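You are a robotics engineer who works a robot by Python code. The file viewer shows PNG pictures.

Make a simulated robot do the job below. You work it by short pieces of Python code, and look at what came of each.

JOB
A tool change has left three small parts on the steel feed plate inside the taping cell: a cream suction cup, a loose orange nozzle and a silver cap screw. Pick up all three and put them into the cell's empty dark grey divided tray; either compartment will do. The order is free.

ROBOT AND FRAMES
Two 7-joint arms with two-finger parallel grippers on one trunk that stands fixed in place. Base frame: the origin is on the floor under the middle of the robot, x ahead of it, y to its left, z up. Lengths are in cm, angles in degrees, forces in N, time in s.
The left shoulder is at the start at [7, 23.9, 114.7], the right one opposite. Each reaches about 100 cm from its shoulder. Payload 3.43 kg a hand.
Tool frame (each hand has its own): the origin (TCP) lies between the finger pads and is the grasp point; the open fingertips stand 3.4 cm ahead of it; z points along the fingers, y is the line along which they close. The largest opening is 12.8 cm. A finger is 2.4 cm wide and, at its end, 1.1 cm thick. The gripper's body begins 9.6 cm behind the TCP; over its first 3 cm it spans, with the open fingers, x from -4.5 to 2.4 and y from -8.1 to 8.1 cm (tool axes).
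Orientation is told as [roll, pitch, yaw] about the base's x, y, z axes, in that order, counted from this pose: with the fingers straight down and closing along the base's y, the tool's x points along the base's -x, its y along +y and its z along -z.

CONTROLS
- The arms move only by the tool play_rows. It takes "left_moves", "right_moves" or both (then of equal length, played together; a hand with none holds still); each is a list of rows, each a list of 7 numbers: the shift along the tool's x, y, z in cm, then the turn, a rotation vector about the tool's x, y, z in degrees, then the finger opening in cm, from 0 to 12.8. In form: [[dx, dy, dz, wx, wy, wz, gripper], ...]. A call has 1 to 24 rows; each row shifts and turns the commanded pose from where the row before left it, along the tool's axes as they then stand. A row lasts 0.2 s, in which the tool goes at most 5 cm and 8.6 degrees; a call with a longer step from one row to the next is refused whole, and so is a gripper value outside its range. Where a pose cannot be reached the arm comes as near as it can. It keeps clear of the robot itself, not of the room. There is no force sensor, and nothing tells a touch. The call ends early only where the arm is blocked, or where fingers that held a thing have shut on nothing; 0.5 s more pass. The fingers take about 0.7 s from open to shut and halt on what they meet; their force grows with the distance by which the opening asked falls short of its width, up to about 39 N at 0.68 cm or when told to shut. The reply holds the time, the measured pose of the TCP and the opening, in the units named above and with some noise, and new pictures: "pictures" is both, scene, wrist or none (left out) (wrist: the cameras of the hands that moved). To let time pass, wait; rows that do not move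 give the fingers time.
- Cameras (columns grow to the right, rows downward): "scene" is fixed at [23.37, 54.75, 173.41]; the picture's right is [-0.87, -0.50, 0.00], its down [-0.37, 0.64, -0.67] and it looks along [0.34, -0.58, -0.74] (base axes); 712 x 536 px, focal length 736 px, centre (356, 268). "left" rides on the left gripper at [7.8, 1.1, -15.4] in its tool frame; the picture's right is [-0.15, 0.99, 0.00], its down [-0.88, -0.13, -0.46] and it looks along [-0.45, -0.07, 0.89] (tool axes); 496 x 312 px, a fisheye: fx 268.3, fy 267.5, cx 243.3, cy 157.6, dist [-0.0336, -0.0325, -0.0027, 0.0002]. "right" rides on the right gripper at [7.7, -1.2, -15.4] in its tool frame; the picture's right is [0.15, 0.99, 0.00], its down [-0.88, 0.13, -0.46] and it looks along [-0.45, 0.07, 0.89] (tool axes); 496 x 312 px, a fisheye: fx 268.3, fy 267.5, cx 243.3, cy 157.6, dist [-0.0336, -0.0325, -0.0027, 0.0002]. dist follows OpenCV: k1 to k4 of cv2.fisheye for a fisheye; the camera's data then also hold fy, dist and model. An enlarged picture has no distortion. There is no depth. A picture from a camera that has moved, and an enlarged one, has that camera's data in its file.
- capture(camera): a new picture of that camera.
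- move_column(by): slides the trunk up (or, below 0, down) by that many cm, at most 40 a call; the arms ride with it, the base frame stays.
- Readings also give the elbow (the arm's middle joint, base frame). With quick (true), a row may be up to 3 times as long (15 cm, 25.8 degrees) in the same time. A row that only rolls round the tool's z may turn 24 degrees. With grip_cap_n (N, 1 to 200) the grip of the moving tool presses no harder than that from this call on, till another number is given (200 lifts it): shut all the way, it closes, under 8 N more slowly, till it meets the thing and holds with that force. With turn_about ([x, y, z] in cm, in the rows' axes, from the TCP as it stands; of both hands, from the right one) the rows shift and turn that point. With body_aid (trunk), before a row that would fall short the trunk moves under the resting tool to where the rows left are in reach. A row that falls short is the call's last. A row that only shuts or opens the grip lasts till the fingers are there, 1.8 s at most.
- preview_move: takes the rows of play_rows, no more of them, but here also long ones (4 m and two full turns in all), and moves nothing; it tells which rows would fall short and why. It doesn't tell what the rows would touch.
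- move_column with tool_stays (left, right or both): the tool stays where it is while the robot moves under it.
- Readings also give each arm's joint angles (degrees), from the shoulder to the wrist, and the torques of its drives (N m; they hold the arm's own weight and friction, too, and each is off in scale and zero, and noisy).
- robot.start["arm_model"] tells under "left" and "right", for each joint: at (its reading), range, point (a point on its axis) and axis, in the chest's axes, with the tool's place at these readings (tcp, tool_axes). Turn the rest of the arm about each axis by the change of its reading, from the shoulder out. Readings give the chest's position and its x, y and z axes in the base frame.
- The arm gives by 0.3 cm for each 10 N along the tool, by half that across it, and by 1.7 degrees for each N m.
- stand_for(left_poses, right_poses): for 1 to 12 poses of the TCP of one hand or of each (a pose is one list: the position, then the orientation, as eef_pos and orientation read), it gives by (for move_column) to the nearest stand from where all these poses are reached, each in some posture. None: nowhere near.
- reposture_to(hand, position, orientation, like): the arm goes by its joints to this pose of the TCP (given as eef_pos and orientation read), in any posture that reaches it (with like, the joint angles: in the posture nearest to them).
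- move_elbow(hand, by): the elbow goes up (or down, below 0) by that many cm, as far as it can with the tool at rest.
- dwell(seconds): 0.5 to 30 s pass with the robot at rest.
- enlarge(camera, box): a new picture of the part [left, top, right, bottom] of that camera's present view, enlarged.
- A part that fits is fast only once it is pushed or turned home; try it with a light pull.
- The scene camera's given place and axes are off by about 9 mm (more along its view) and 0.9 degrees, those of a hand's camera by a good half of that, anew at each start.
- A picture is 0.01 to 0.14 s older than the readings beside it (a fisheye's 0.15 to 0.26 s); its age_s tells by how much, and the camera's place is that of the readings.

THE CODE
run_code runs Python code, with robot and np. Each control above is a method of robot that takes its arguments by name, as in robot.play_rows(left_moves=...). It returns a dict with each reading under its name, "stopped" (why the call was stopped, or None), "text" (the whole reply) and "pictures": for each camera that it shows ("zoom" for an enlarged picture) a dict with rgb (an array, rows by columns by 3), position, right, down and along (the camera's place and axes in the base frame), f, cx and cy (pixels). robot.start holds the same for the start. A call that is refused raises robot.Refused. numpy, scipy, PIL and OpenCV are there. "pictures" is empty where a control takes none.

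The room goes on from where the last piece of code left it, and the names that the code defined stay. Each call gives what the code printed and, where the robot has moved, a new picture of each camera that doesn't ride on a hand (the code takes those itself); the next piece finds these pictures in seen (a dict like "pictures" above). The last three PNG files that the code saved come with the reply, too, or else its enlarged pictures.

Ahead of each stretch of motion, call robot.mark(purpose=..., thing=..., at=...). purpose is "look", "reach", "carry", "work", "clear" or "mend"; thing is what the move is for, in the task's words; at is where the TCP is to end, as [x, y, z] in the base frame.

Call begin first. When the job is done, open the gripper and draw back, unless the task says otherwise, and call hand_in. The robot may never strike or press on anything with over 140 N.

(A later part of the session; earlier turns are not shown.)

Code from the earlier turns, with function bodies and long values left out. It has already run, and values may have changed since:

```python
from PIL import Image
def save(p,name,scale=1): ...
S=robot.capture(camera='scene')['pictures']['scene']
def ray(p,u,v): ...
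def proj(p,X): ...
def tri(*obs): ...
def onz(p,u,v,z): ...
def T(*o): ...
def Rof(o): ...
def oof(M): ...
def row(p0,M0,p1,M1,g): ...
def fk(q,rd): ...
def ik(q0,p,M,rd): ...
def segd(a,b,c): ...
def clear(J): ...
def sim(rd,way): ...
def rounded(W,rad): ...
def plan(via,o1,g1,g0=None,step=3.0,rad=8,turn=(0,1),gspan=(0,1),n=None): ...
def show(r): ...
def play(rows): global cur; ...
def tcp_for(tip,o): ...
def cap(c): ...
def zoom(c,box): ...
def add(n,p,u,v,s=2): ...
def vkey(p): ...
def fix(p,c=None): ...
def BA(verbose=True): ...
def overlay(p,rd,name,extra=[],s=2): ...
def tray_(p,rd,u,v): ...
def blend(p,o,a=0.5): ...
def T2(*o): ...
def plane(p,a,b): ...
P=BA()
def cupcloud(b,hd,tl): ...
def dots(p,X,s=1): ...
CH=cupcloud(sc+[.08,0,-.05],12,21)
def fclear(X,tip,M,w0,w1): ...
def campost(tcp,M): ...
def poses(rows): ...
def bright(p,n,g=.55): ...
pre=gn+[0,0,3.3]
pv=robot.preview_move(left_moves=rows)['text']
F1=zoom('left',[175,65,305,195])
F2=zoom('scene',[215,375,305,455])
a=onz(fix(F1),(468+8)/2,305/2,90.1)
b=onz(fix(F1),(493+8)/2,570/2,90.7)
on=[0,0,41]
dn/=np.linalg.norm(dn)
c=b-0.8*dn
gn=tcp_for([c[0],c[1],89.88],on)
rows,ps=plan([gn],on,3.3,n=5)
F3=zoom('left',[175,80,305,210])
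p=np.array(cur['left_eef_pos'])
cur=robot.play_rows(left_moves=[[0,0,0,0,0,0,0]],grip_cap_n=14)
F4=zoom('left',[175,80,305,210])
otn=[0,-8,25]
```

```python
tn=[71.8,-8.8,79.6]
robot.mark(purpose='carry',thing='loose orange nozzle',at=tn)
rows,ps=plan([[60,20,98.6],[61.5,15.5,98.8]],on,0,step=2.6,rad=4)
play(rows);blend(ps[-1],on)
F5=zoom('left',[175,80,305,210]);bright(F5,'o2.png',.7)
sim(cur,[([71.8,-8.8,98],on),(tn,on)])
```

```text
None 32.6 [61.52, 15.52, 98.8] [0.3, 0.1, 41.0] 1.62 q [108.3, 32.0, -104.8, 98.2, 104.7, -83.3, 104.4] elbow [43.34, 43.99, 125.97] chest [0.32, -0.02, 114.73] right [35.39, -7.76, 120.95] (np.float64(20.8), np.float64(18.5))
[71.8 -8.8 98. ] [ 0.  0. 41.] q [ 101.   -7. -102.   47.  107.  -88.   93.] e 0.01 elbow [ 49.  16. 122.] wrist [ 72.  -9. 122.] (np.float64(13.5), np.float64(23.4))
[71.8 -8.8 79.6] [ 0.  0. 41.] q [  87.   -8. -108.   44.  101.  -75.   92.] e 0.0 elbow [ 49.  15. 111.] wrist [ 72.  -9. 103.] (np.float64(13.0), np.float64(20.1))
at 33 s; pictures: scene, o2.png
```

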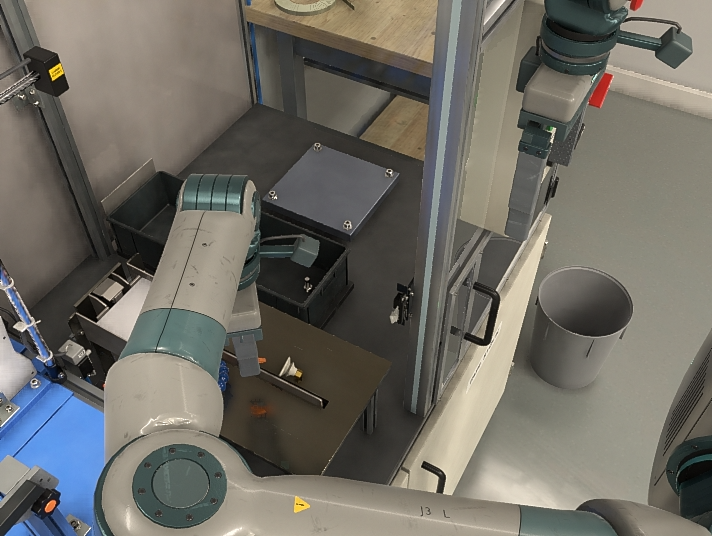

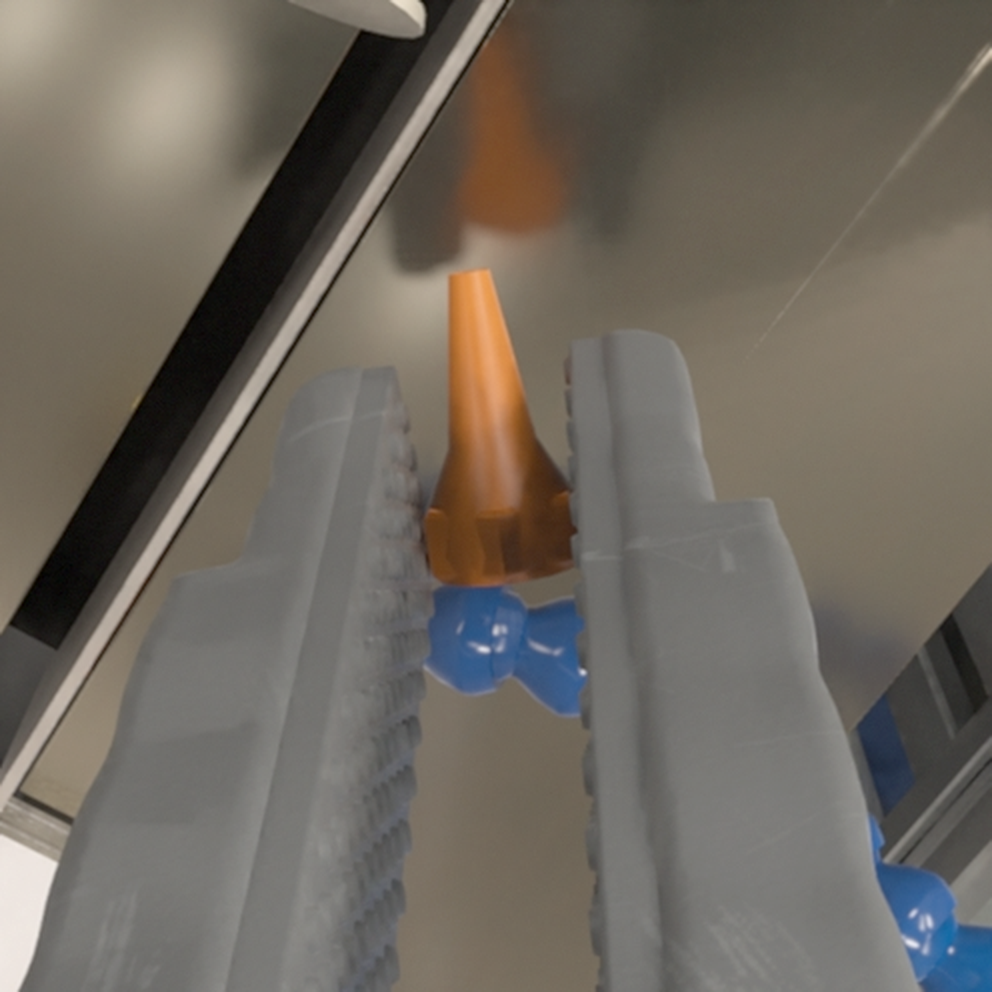

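```python
otn=[0,-3,41];tn=[71.6,-8.8,79.6]
rows,ps=plan([[71.6,-8.8,98],tn],otn,0,step=3,rad=7)
print(min(campost(*a) for a in poses(rows)));pv=robot.preview_move(left_moves=rows)['text'];assert pv=='every row is in reach',pv
play(rows);blend(ps[-1],otn)
L4=cap('left');bright(L4,'l.png',.7)
F6=zoom('left',[175,80,305,210]);bright(F6,'o2.png',.7)
```

```text
7.243053591002963
None 36.9 [71.76, -8.85, 79.56] [0.0, -3.1, 41.2] 1.62 q [88.0, -7.8, -110.4, 48.4, 98.8, -73.9, 96.9] elbow [49.01, 14.98, 112.3] chest [0.48, -0.08, 114.67] right [35.26, -7.71, 120.97] (np.float64(12.9), np.float64(20.0))
at 37 s; pictures: scene, l.png, o2.png
```

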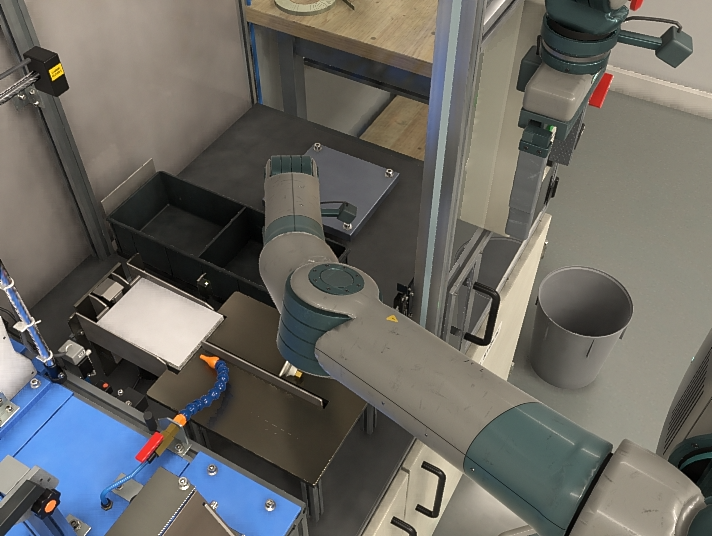

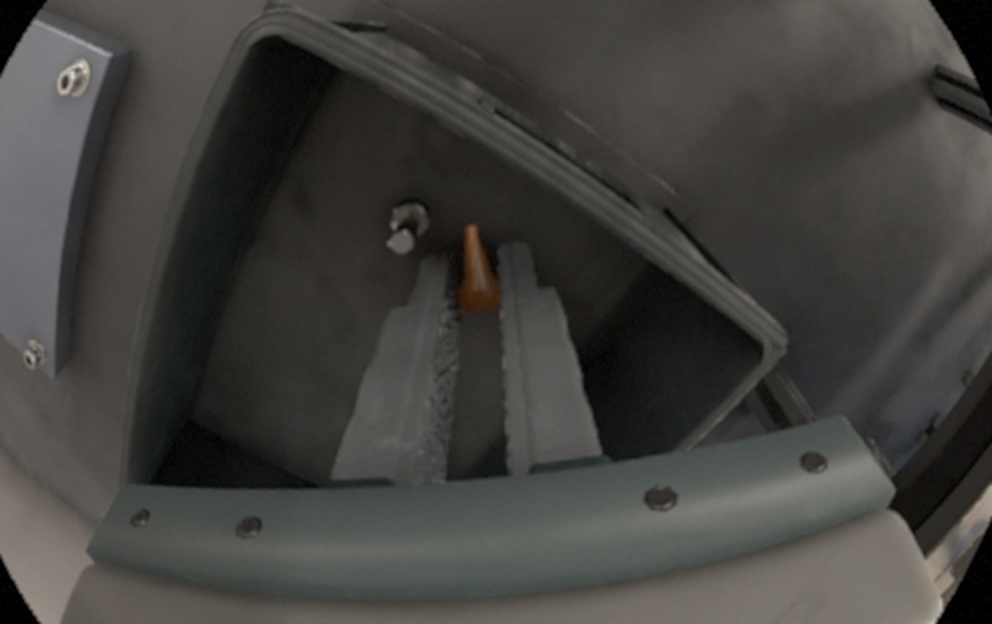

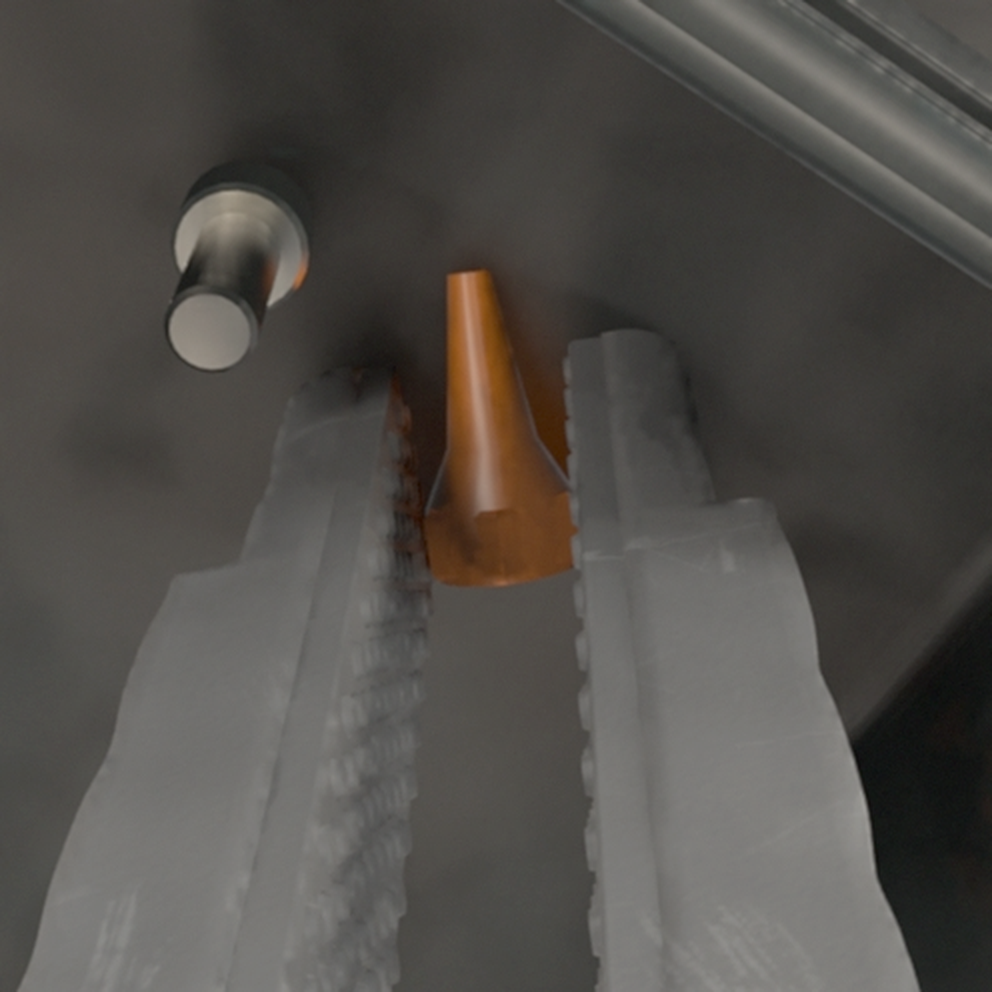

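```python
p=np.array(cur['left_eef_pos'])
robot.mark(purpose='clear',thing='loose orange nozzle',at=[71.6,-8.8,94])
play([[0,0,0,0,0,0,2.6]]);blend(p,otn,.7)
oh=[0,-2,11];dh=np.array([np.cos(np.radians(11)),np.sin(np.radians(11)),0])
gh=tcp_for([56.54,11.08,89.9],oh);pre=gh-0.6*dh+[0,0,2.3]
rows,ps=plan([[71.6,-8.8,99],[55.6,10.3,99.5],pre],oh,1.6,2.6,step=3.4,rad=7,turn=(.2,.9),gspan=(.3,.7))
print(ps[-6:],min(campost(*a) for a in poses(rows)),[round(fclear(CH,a+3.4*M[:,2],M,1.6,1.6),2) for a,M in poses(rows)[-6:]])
pv=robot.preview_move(left_moves=rows)['text'];assert pv=='every row is in reach',pv
robot.mark(purpose='mend',thing='cream suction cup',at=gh.tolist())
play(rows);blend(ps[-1],oh)
G1=zoom('left',[190,80,300,190]);overlay(G1,cur,'o.png',[P['hexa'],P['hexb'],[55,13.53,91.3],[57,13.53,91.3]])
G2=zoom('scene',[255,325,345,405]);overlay(G2,cur,'o2.png',[P['hexa']])
G3=zoom('right',[280,165,345,230]);overlay(G3,cur,'o3.png',[P['hexa']])
```

```text
None 37.5 [71.71, -8.78, 79.54] [0.1, -3.1, 41.2] 2.62 q [88.0, -7.7, -110.4, 48.4, 98.8, -74.0, 96.8] elbow [48.88, 15.06, 112.35] chest [0.5, -0.08, 114.66] right [35.27, -7.71, 120.97] (np.float64(13.0), np.float64(20.0))
[[62.1   2.54 99.3 ]
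 [60.07  4.96 99.36]
 [58.06  7.4  99.23]
 [56.24  9.8  98.35]
 [55.77 10.77 96.64]
 [55.83 10.94 95.6 ]] 1.933999225403852 [np.float64(7.29), np.float64(5.08), np.float64(3.5), np.float64(2.68), np.float64(1.59), np.float64(0.83)]
None 42.0 [55.91, 11.08, 95.57] [-0.1, -2.1, 11.0] 1.61 q [106.8, 29.7, -105.0, 110.3, 99.4, -79.0, 88.9] elbow [44.2, 42.63, 125.03] chest [0.5, 0.06, 114.77] right [35.26, -7.66, 120.99] (np.float64(13.1), np.float64(17.1))
at 42 s; pictures: scene, o.png, o2.png, o3.png
```

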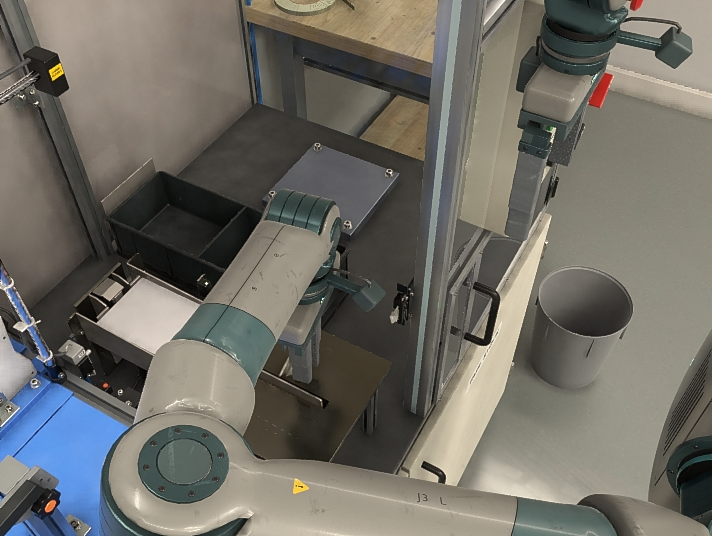

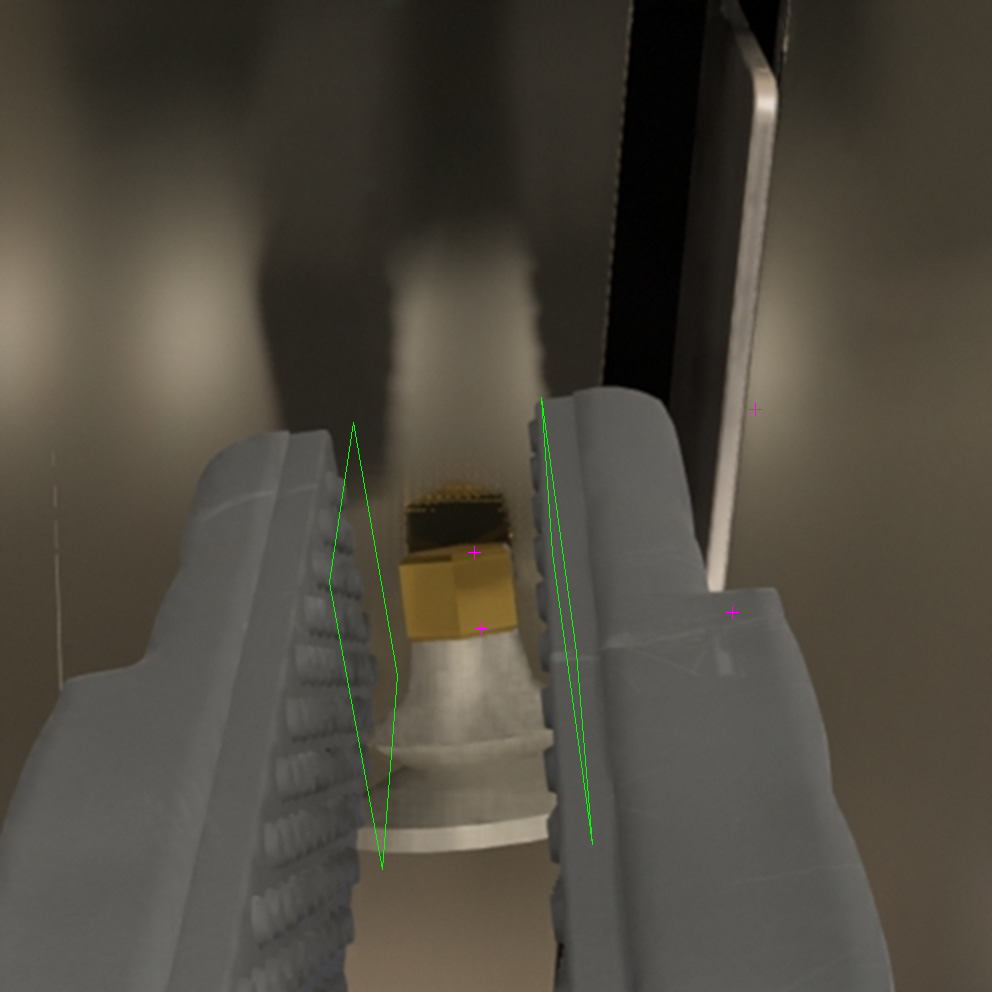

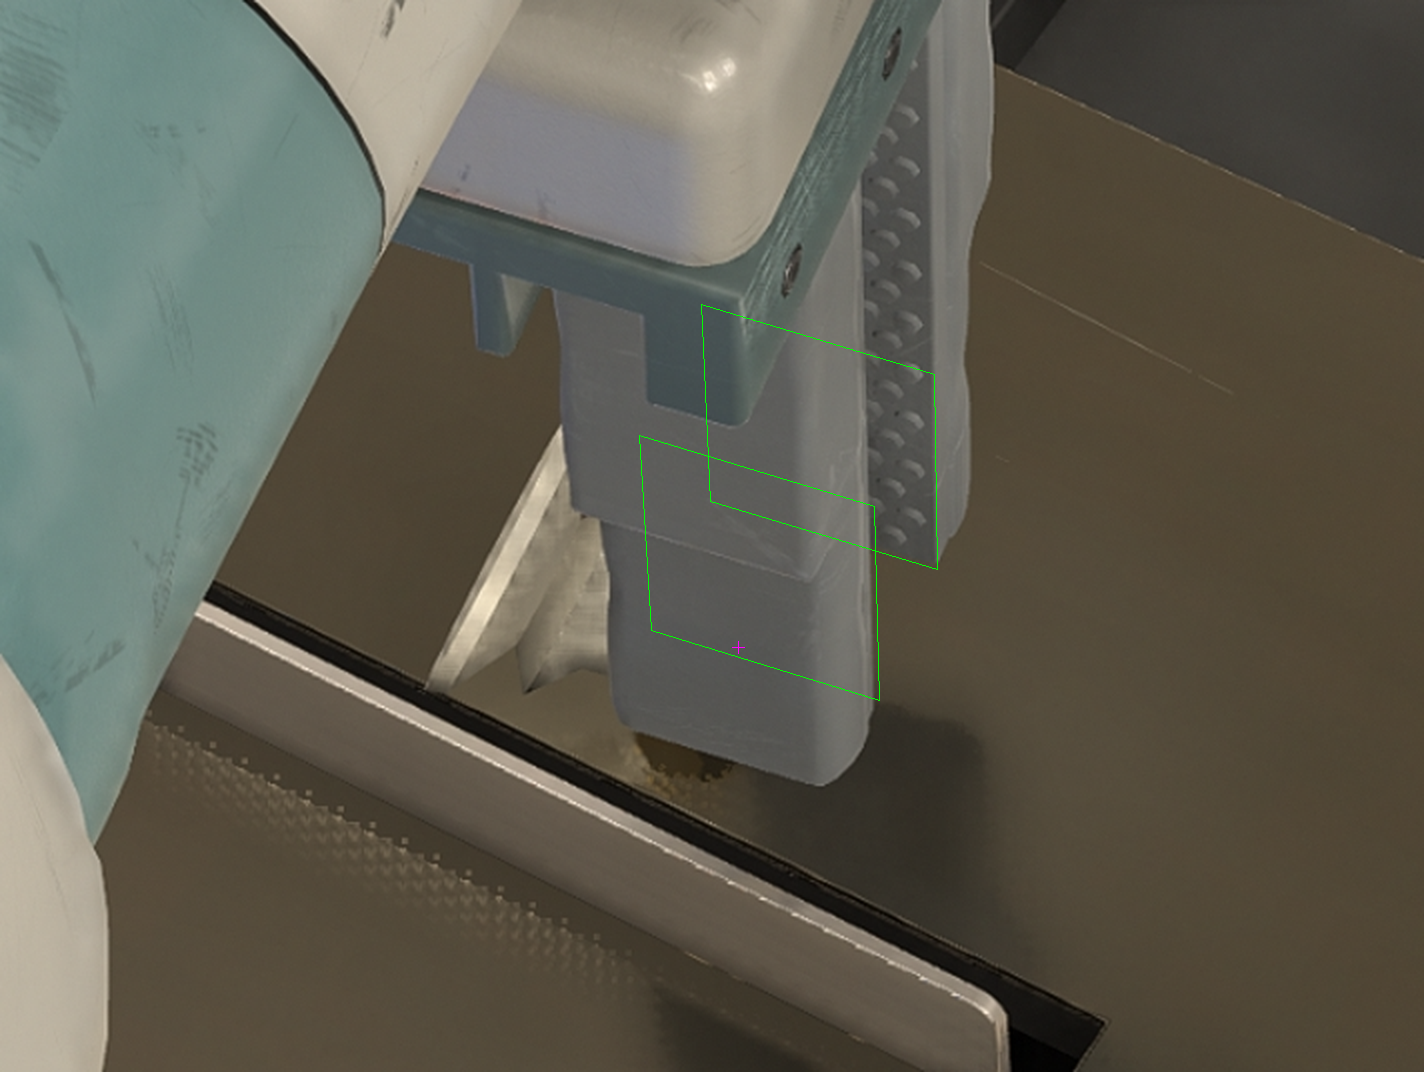

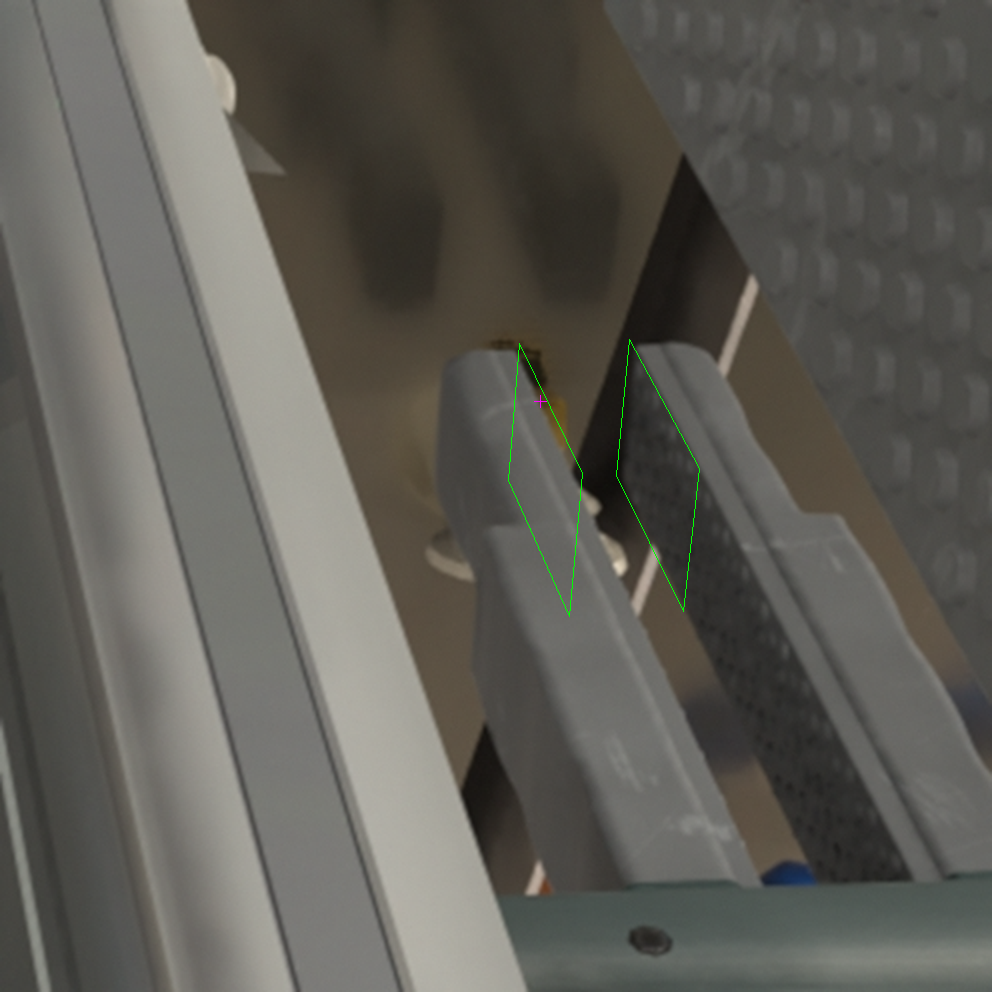

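```python
gh=tcp_for([56.6,11.0,89.92],oh)
rows,ps=plan([gh],oh,1.6,n=5)
play(rows);blend(ps[-1],oh)
G1=zoom('left',[190,80,300,190]);bright(G1,'o.png',.7)
G2=zoom('scene',[255,325,345,405]);overlay(G2,cur,'o2.png',[P['hexa'],P['hexb']])
G3=zoom('right',[280,165,345,230]);save(G3,'o3.png',2)
```

```text
None 43.4 [56.37, 10.94, 93.46] [-0.1, -2.1, 11.0] 1.61 q [104.8, 29.4, -105.8, 109.5, 97.2, -77.9, 88.8] elbow [45.04, 42.38, 123.81] chest [0.49, 0.05, 114.78] right [35.24, -7.66, 121.0] (np.float64(13.4), np.float64(15.5))
at 43 s; pictures: scene, o.png, o2.png, o3.png
```

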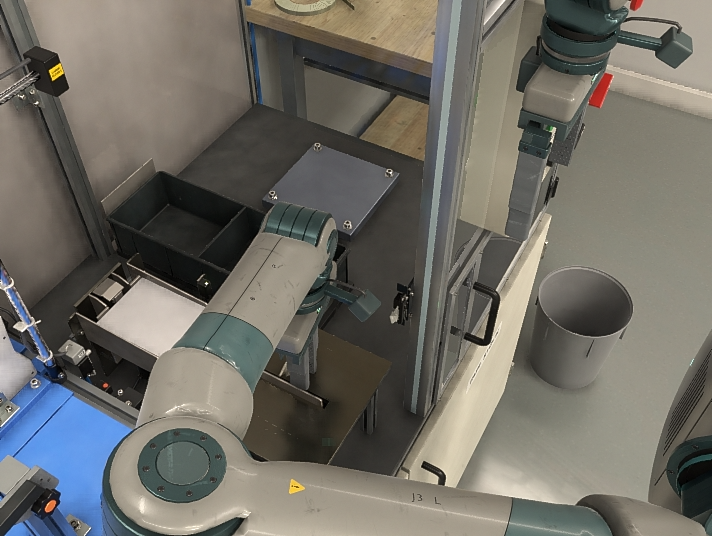

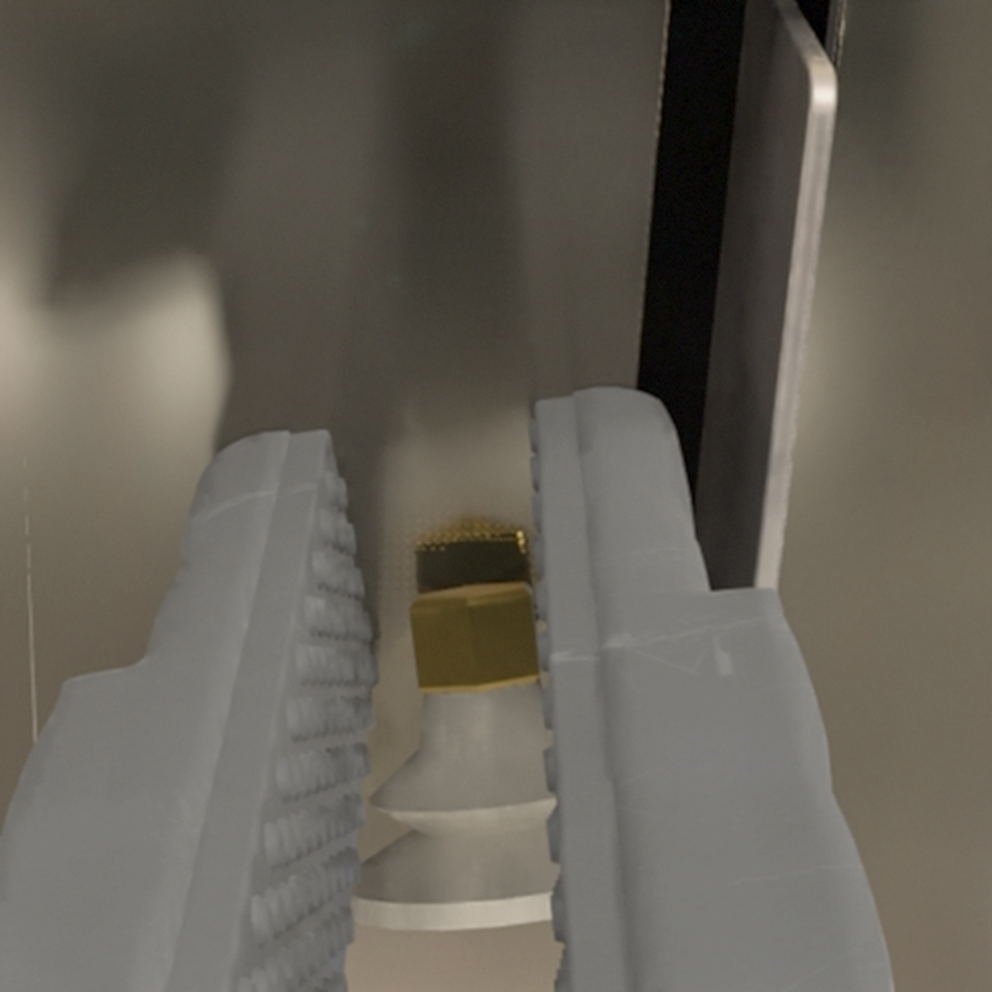

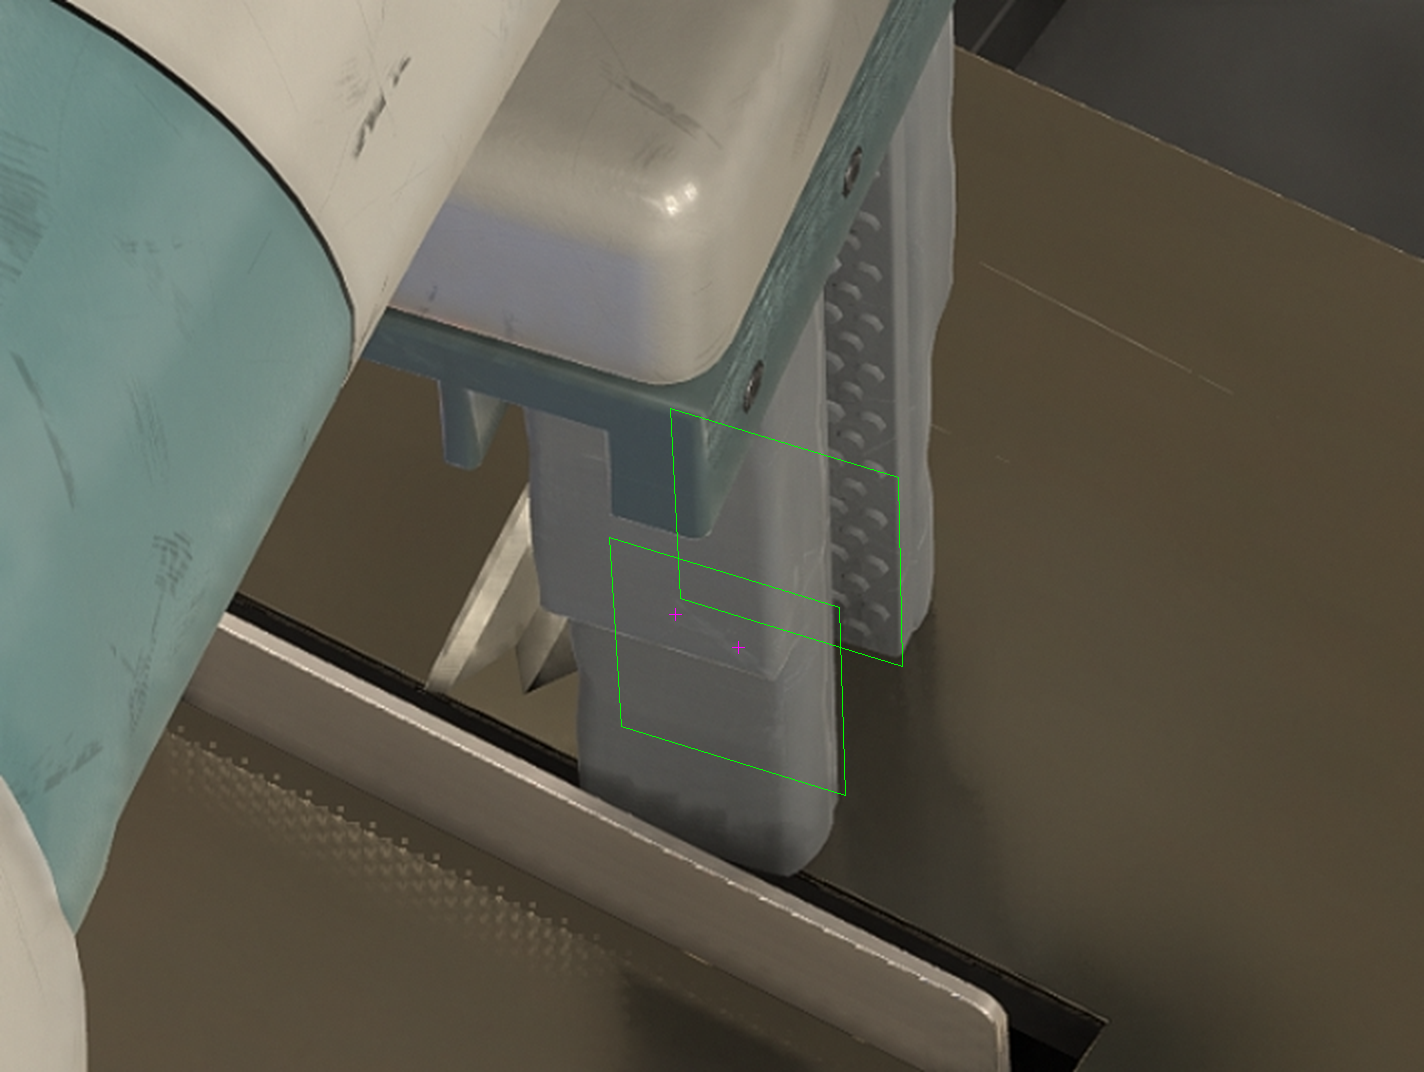

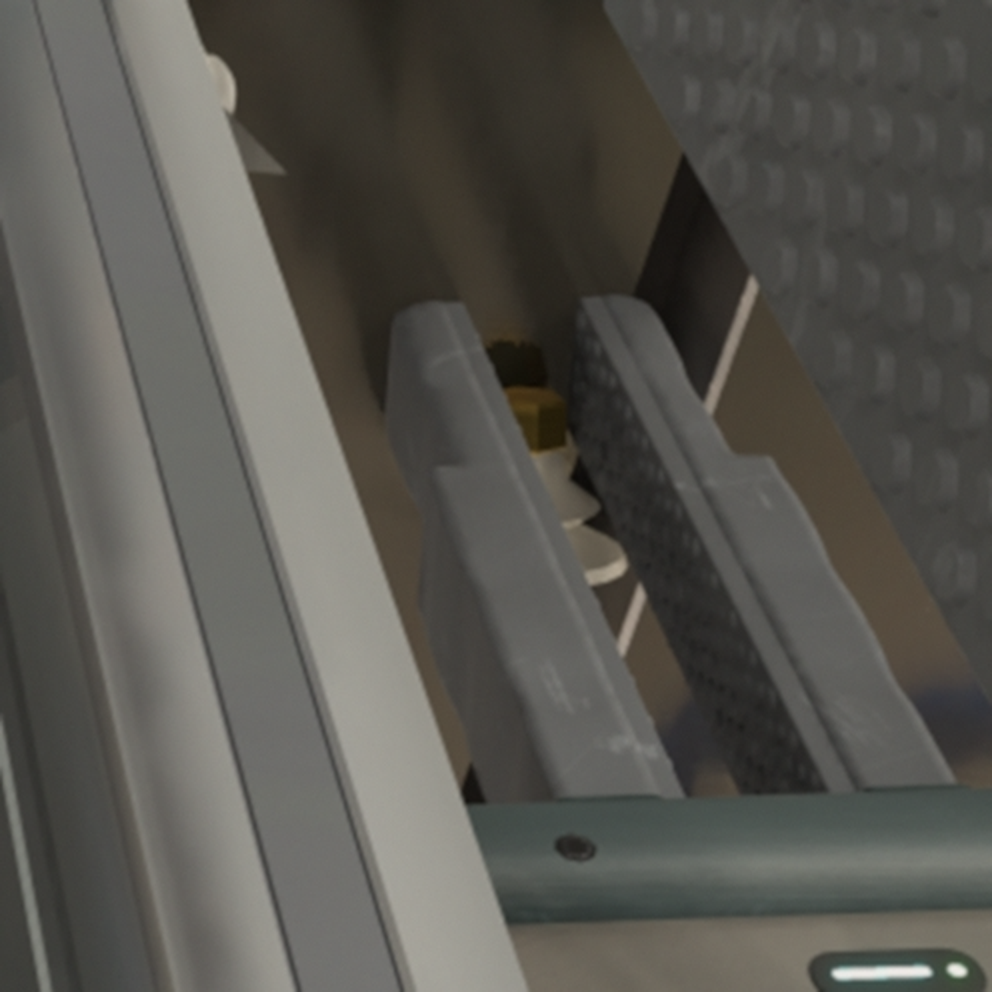

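```python
p=np.array(cur['left_eef_pos']);M=Rof(cur['left_orientation'])
cur=robot.play_rows(left_moves=[[-0.08,0.08,0,0,0,0,0]],grip_cap_n=16);show(cur);blend(p+M@[-.08,.08,0],oh,.6)
G4=zoom('left',[190,80,300,190]);bright(G4,'o.png',.7)
G5=zoom('right',[280,165,345,230]);save(G5,'o3.png',2)
```

```text
None 44.3 [56.37, 10.98, 93.46] [-0.2, -2.1, 10.9] 1.06 q [104.7, 29.6, -105.8, 109.5, 97.2, -77.8, 88.5] elbow [44.75, 42.32, 123.67] chest [0.46, 0.02, 114.77] right [35.24, -7.69, 120.99] (np.float64(13.6), np.float64(15.5))
at 44 s; pictures: scene, o.png, o3.png
```

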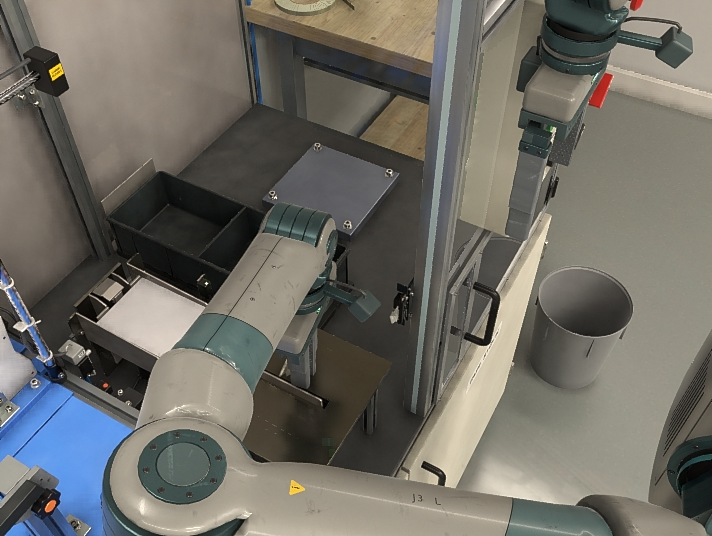

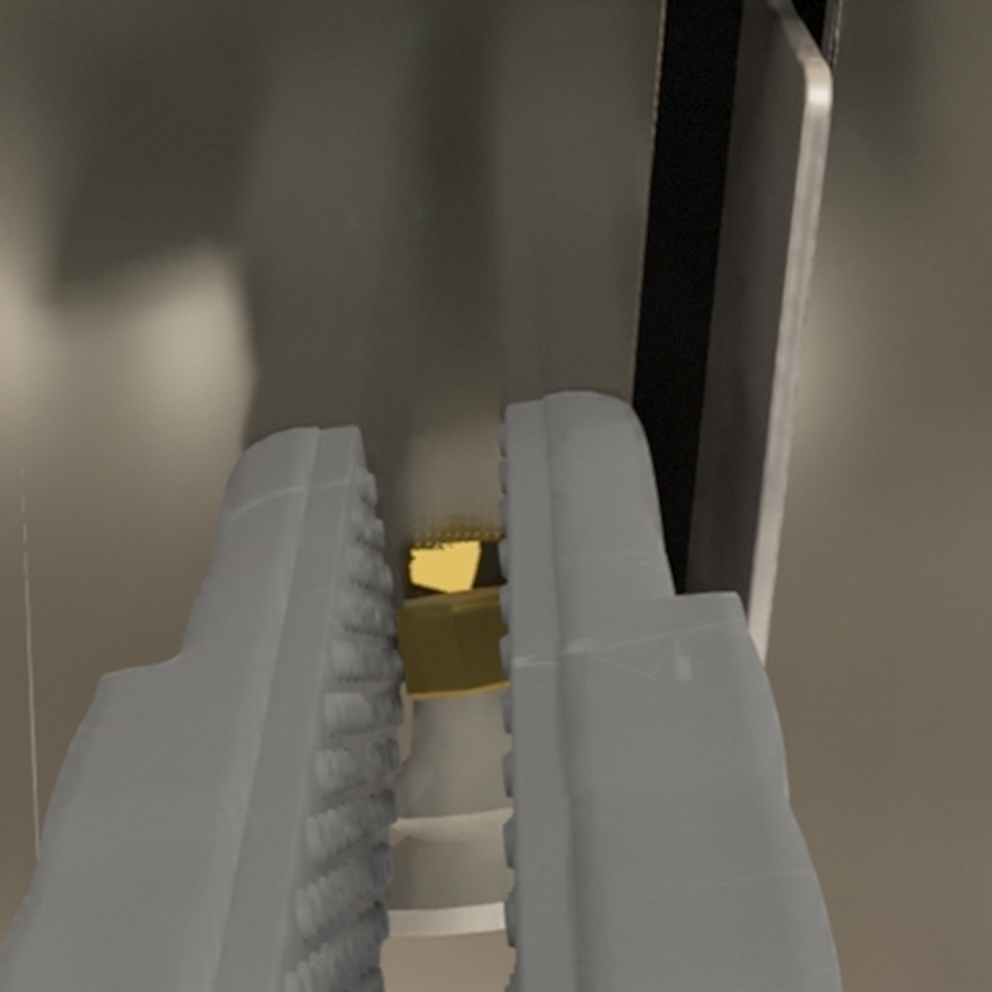

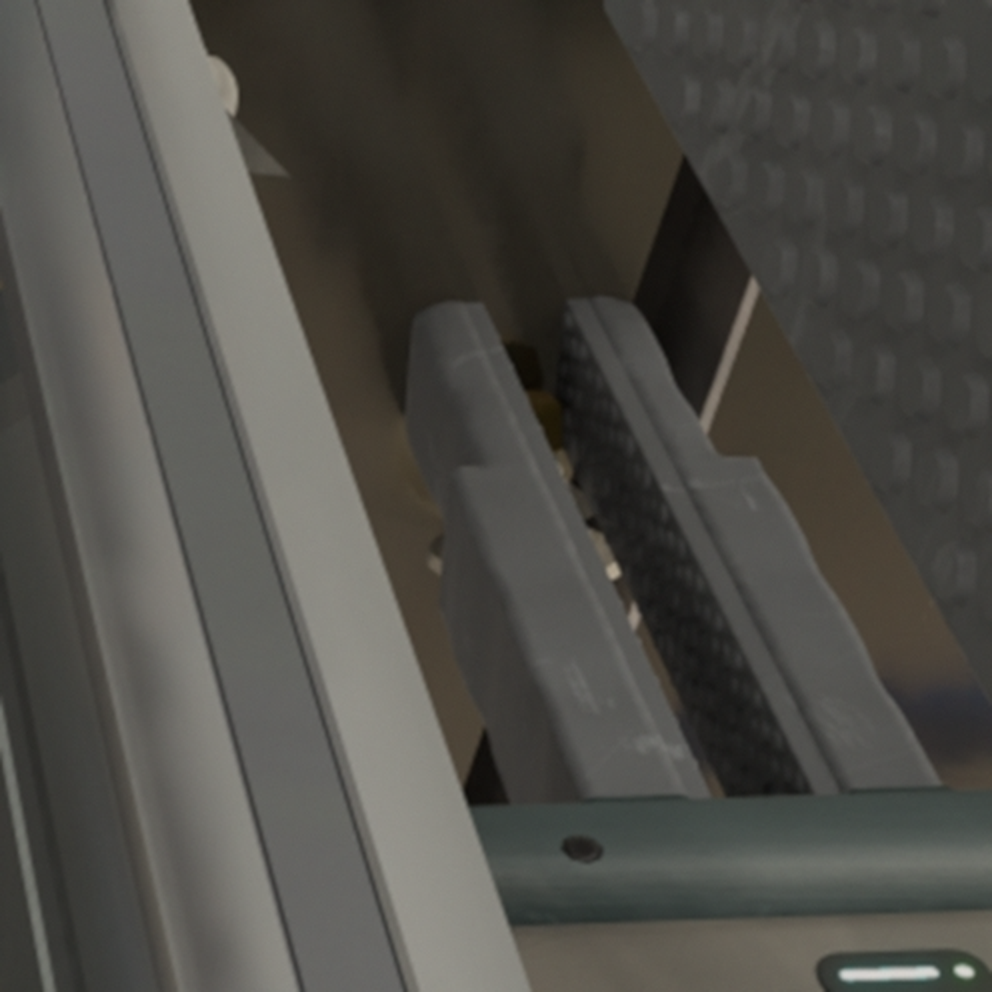

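```python
tc=[75,-10.8,79.7];otc=[0,-7,3]
robot.mark(purpose='carry',thing='cream suction cup',at=tc)
rows,ps=plan([[56.6,10.5,96.3],[61,8.5,96.6]],oh,0,step=2.2,rad=3)
print(min(campost(*a) for a in poses(rows)))
assert min(campost(*a) for a in poses(rows))>3.5
play(rows);blend(ps[-1],oh)
G6=zoom('left',[190,80,300,190]);bright(G6,'o.png',.7)
sim(cur,[([75,-10.8,96],otc),(tc,otc)])
L5=cap('left');bright(L5,'l.png',.7)
```

```text
5.122615015065729
None 46.0 [60.99, 8.47, 96.62] [0.0, -1.9, 11.0] 1.06 q [105.3, 24.7, -103.1, 98.6, 100.8, -81.2, 82.5] elbow [45.71, 39.0, 124.78] chest [0.52, 0.03, 114.77] right [35.25, -7.68, 120.99] (np.float64(15.4), np.float64(17.4))
[ 75.  -10.8  96. ] [ 0. -7.  3.] q [  98.  -10. -102.   42.  100.  -83.   54.] e 0.01 elbow [ 48.  13. 120.] wrist [ 72. -11. 119.] (np.float64(11.5), np.float64(24.2))
[ 75.  -10.8  79.7] [ 0. -7.  3.] q [  85.  -12. -107.   37.   94.  -72.   54.] e 0.0 elbow [ 48.  12. 110.] wrist [ 72. -11. 103.] (np.float64(10.4), np.float64(22.4))
at 46 s; pictures: scene, o.png, l.png
```

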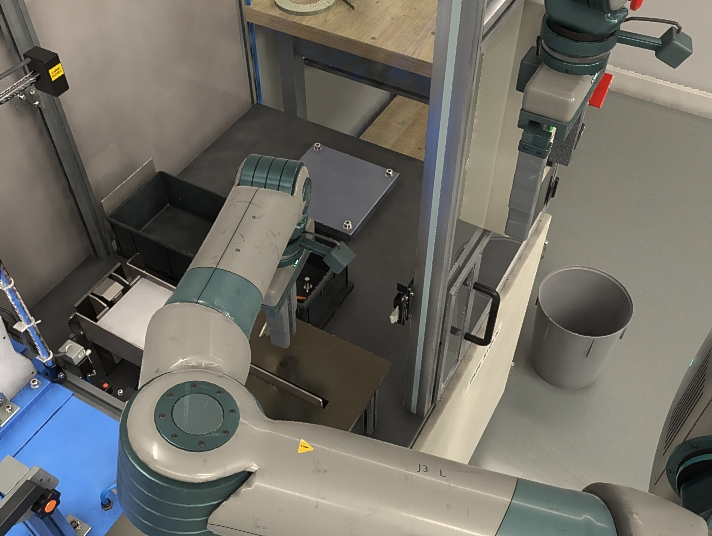

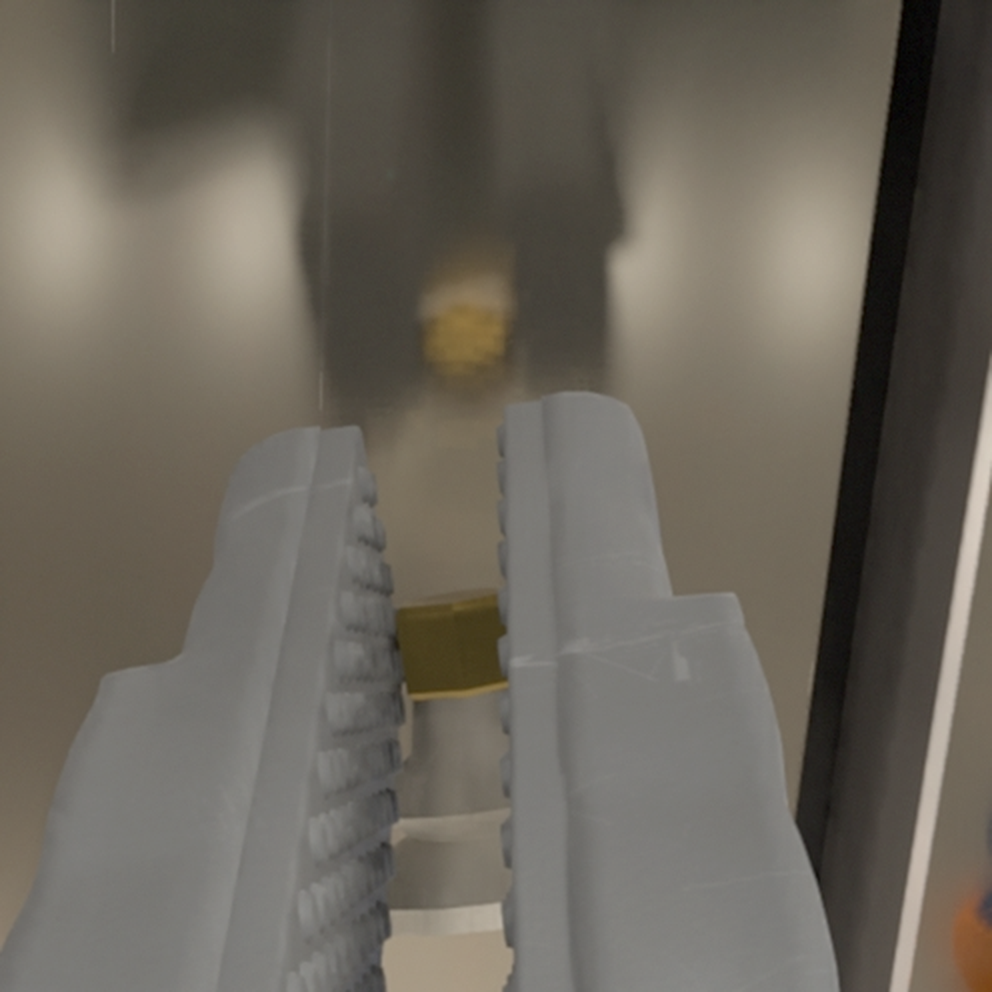

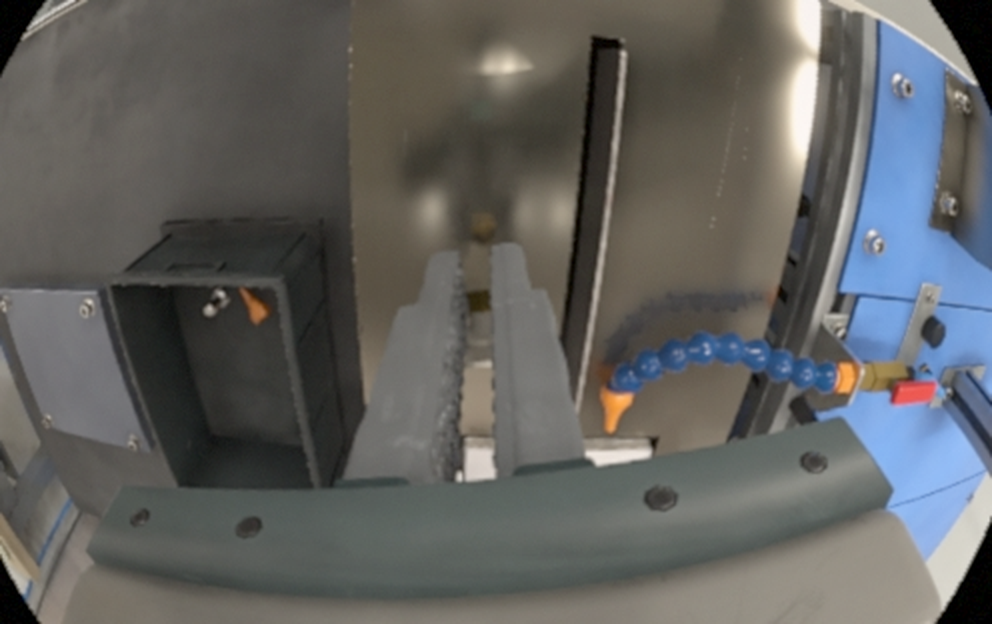

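```python
tc=[75.3,-10.5,79.75];otc=[-7,-10,3]
sim(cur,[([75,-10.3,96],otc),(tc,otc)])
robot.mark(purpose='carry',thing='cream suction cup',at=tc)
rows,ps=plan([[75,-10.3,96.8],tc],otc,0,step=2.8,rad=7,turn=(.25,.7))
cp=min(campost(*a) for a in poses(rows));print(cp);assert cp>3.4
pv=robot.preview_move(left_moves=rows)['text'];assert pv=='every row is in reach',pv
play(rows);blend(ps[-1],otc)
L6=cap('left');bright(L6,'l.png',.7)
```

```text
[ 75.  -10.3  96. ] [ -7. -10.   3.] q [  98.   -3. -100.   55.   98.  -75.   59.] e 0.01 elbow [ 49.  19. 120.] wrist [ 71.  -8. 119.] (np.float64(15.6), np.float64(20.5))
[ 75.3  -10.5   79.75] [ -7. -10.   3.] q [  86.   -5. -105.   49.   91.  -65.   58.] e 0.0 elbow [ 49.  17. 111.] wrist [ 71.  -8. 103.] (np.float64(14.7), np.float64(18.0))
4.7728100055123495
None 49.7 [75.49, -10.59, 79.82] [-6.6, -10.1, 3.0] 1.06 q [86.1, -5.1, -105.4, 50.2, 91.0, -64.8, 59.3] elbow [49.22, 17.4, 110.78] chest [0.5, -0.0, 114.6] right [35.35, -7.72, 121.02] (np.float64(14.7), np.float64(18.0))
at 50 s; pictures: scene, l.png
```

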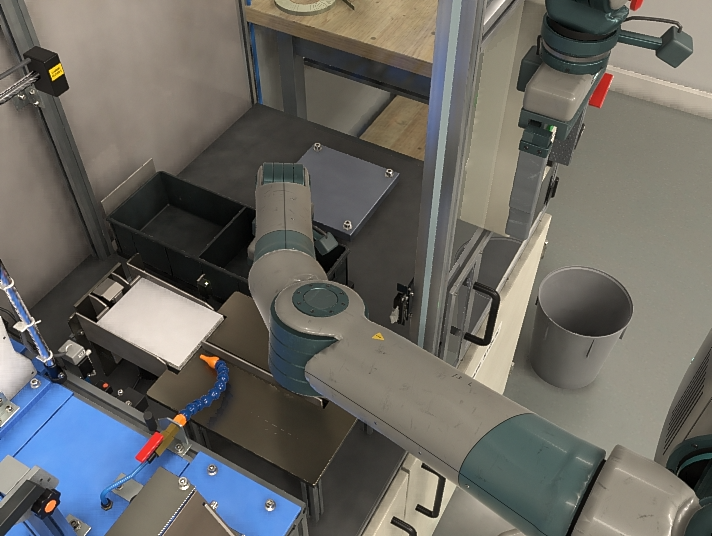

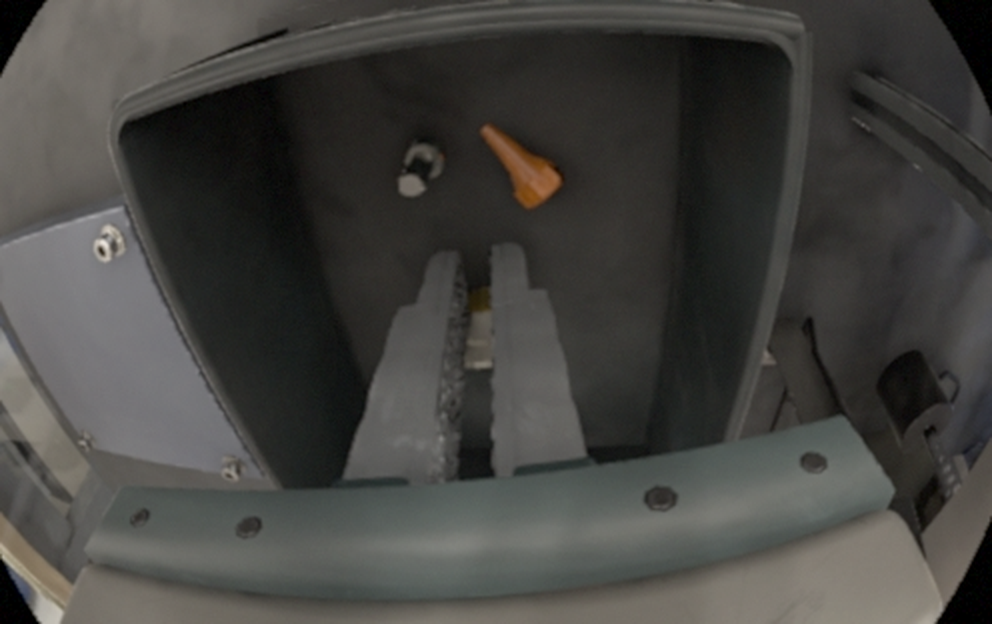

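```python
p=np.array(cur['left_eef_pos']);end=[58.5,21,108]
robot.mark(purpose='clear',thing='cream suction cup',at=end)
play([[0,0,0,0,0,0,3.4]]);blend(p,otc,.7)
rows,ps=plan([[72.5,-8.8,101],end],[0,-3,3],12.8,3.4,step=3.8,rad=8,turn=(.3,1),gspan=(.35,.9))
cp=min(campost(*a) for a in poses(rows));print(cp);assert cp>4
pv=robot.preview_move(left_moves=rows)['text'];assert pv=='every row is in reach',pv
play(rows)
H1=zoom('scene',[200,190,380,340]);bright(H1,'z1.png',.7)
H2=zoom('left',[40,100,170,250]);bright(H2,'z2.png',.7)
Sx=cap('scene');Image.fromarray(np.uint8(.5*Sx['rgb']+.5*S['rgb'])).resize((1424,1072),Image.LANCZOS).save('z3.png')
```

```text
None 50.3 [75.48, -10.63, 79.82] [-6.5, -10.2, 3.0] 3.38 q [86.1, -5.3, -105.4, 49.9, 91.0, -65.1, 59.2] elbow [49.37, 16.89, 110.85] chest [0.46, -0.01, 114.6] right [35.35, -7.73, 121.0] (np.float64(14.5), np.float64(18.2))
6.860514721647329
None 54.2 [58.33, 21.2, 107.78] [-0.2, -3.2, 3.0] 12.78 q [115.8, 40.7, -100.1, 104.5, 107.5, -90.5, 65.4] elbow [38.33, 49.69, 129.25] chest [0.36, 0.07, 114.64] right [35.43, -7.67, 120.91] (np.float64(22.9), np.float64(23.6))
at 54 s; pictures: scene, z1.png, z2.png, z3.png
```

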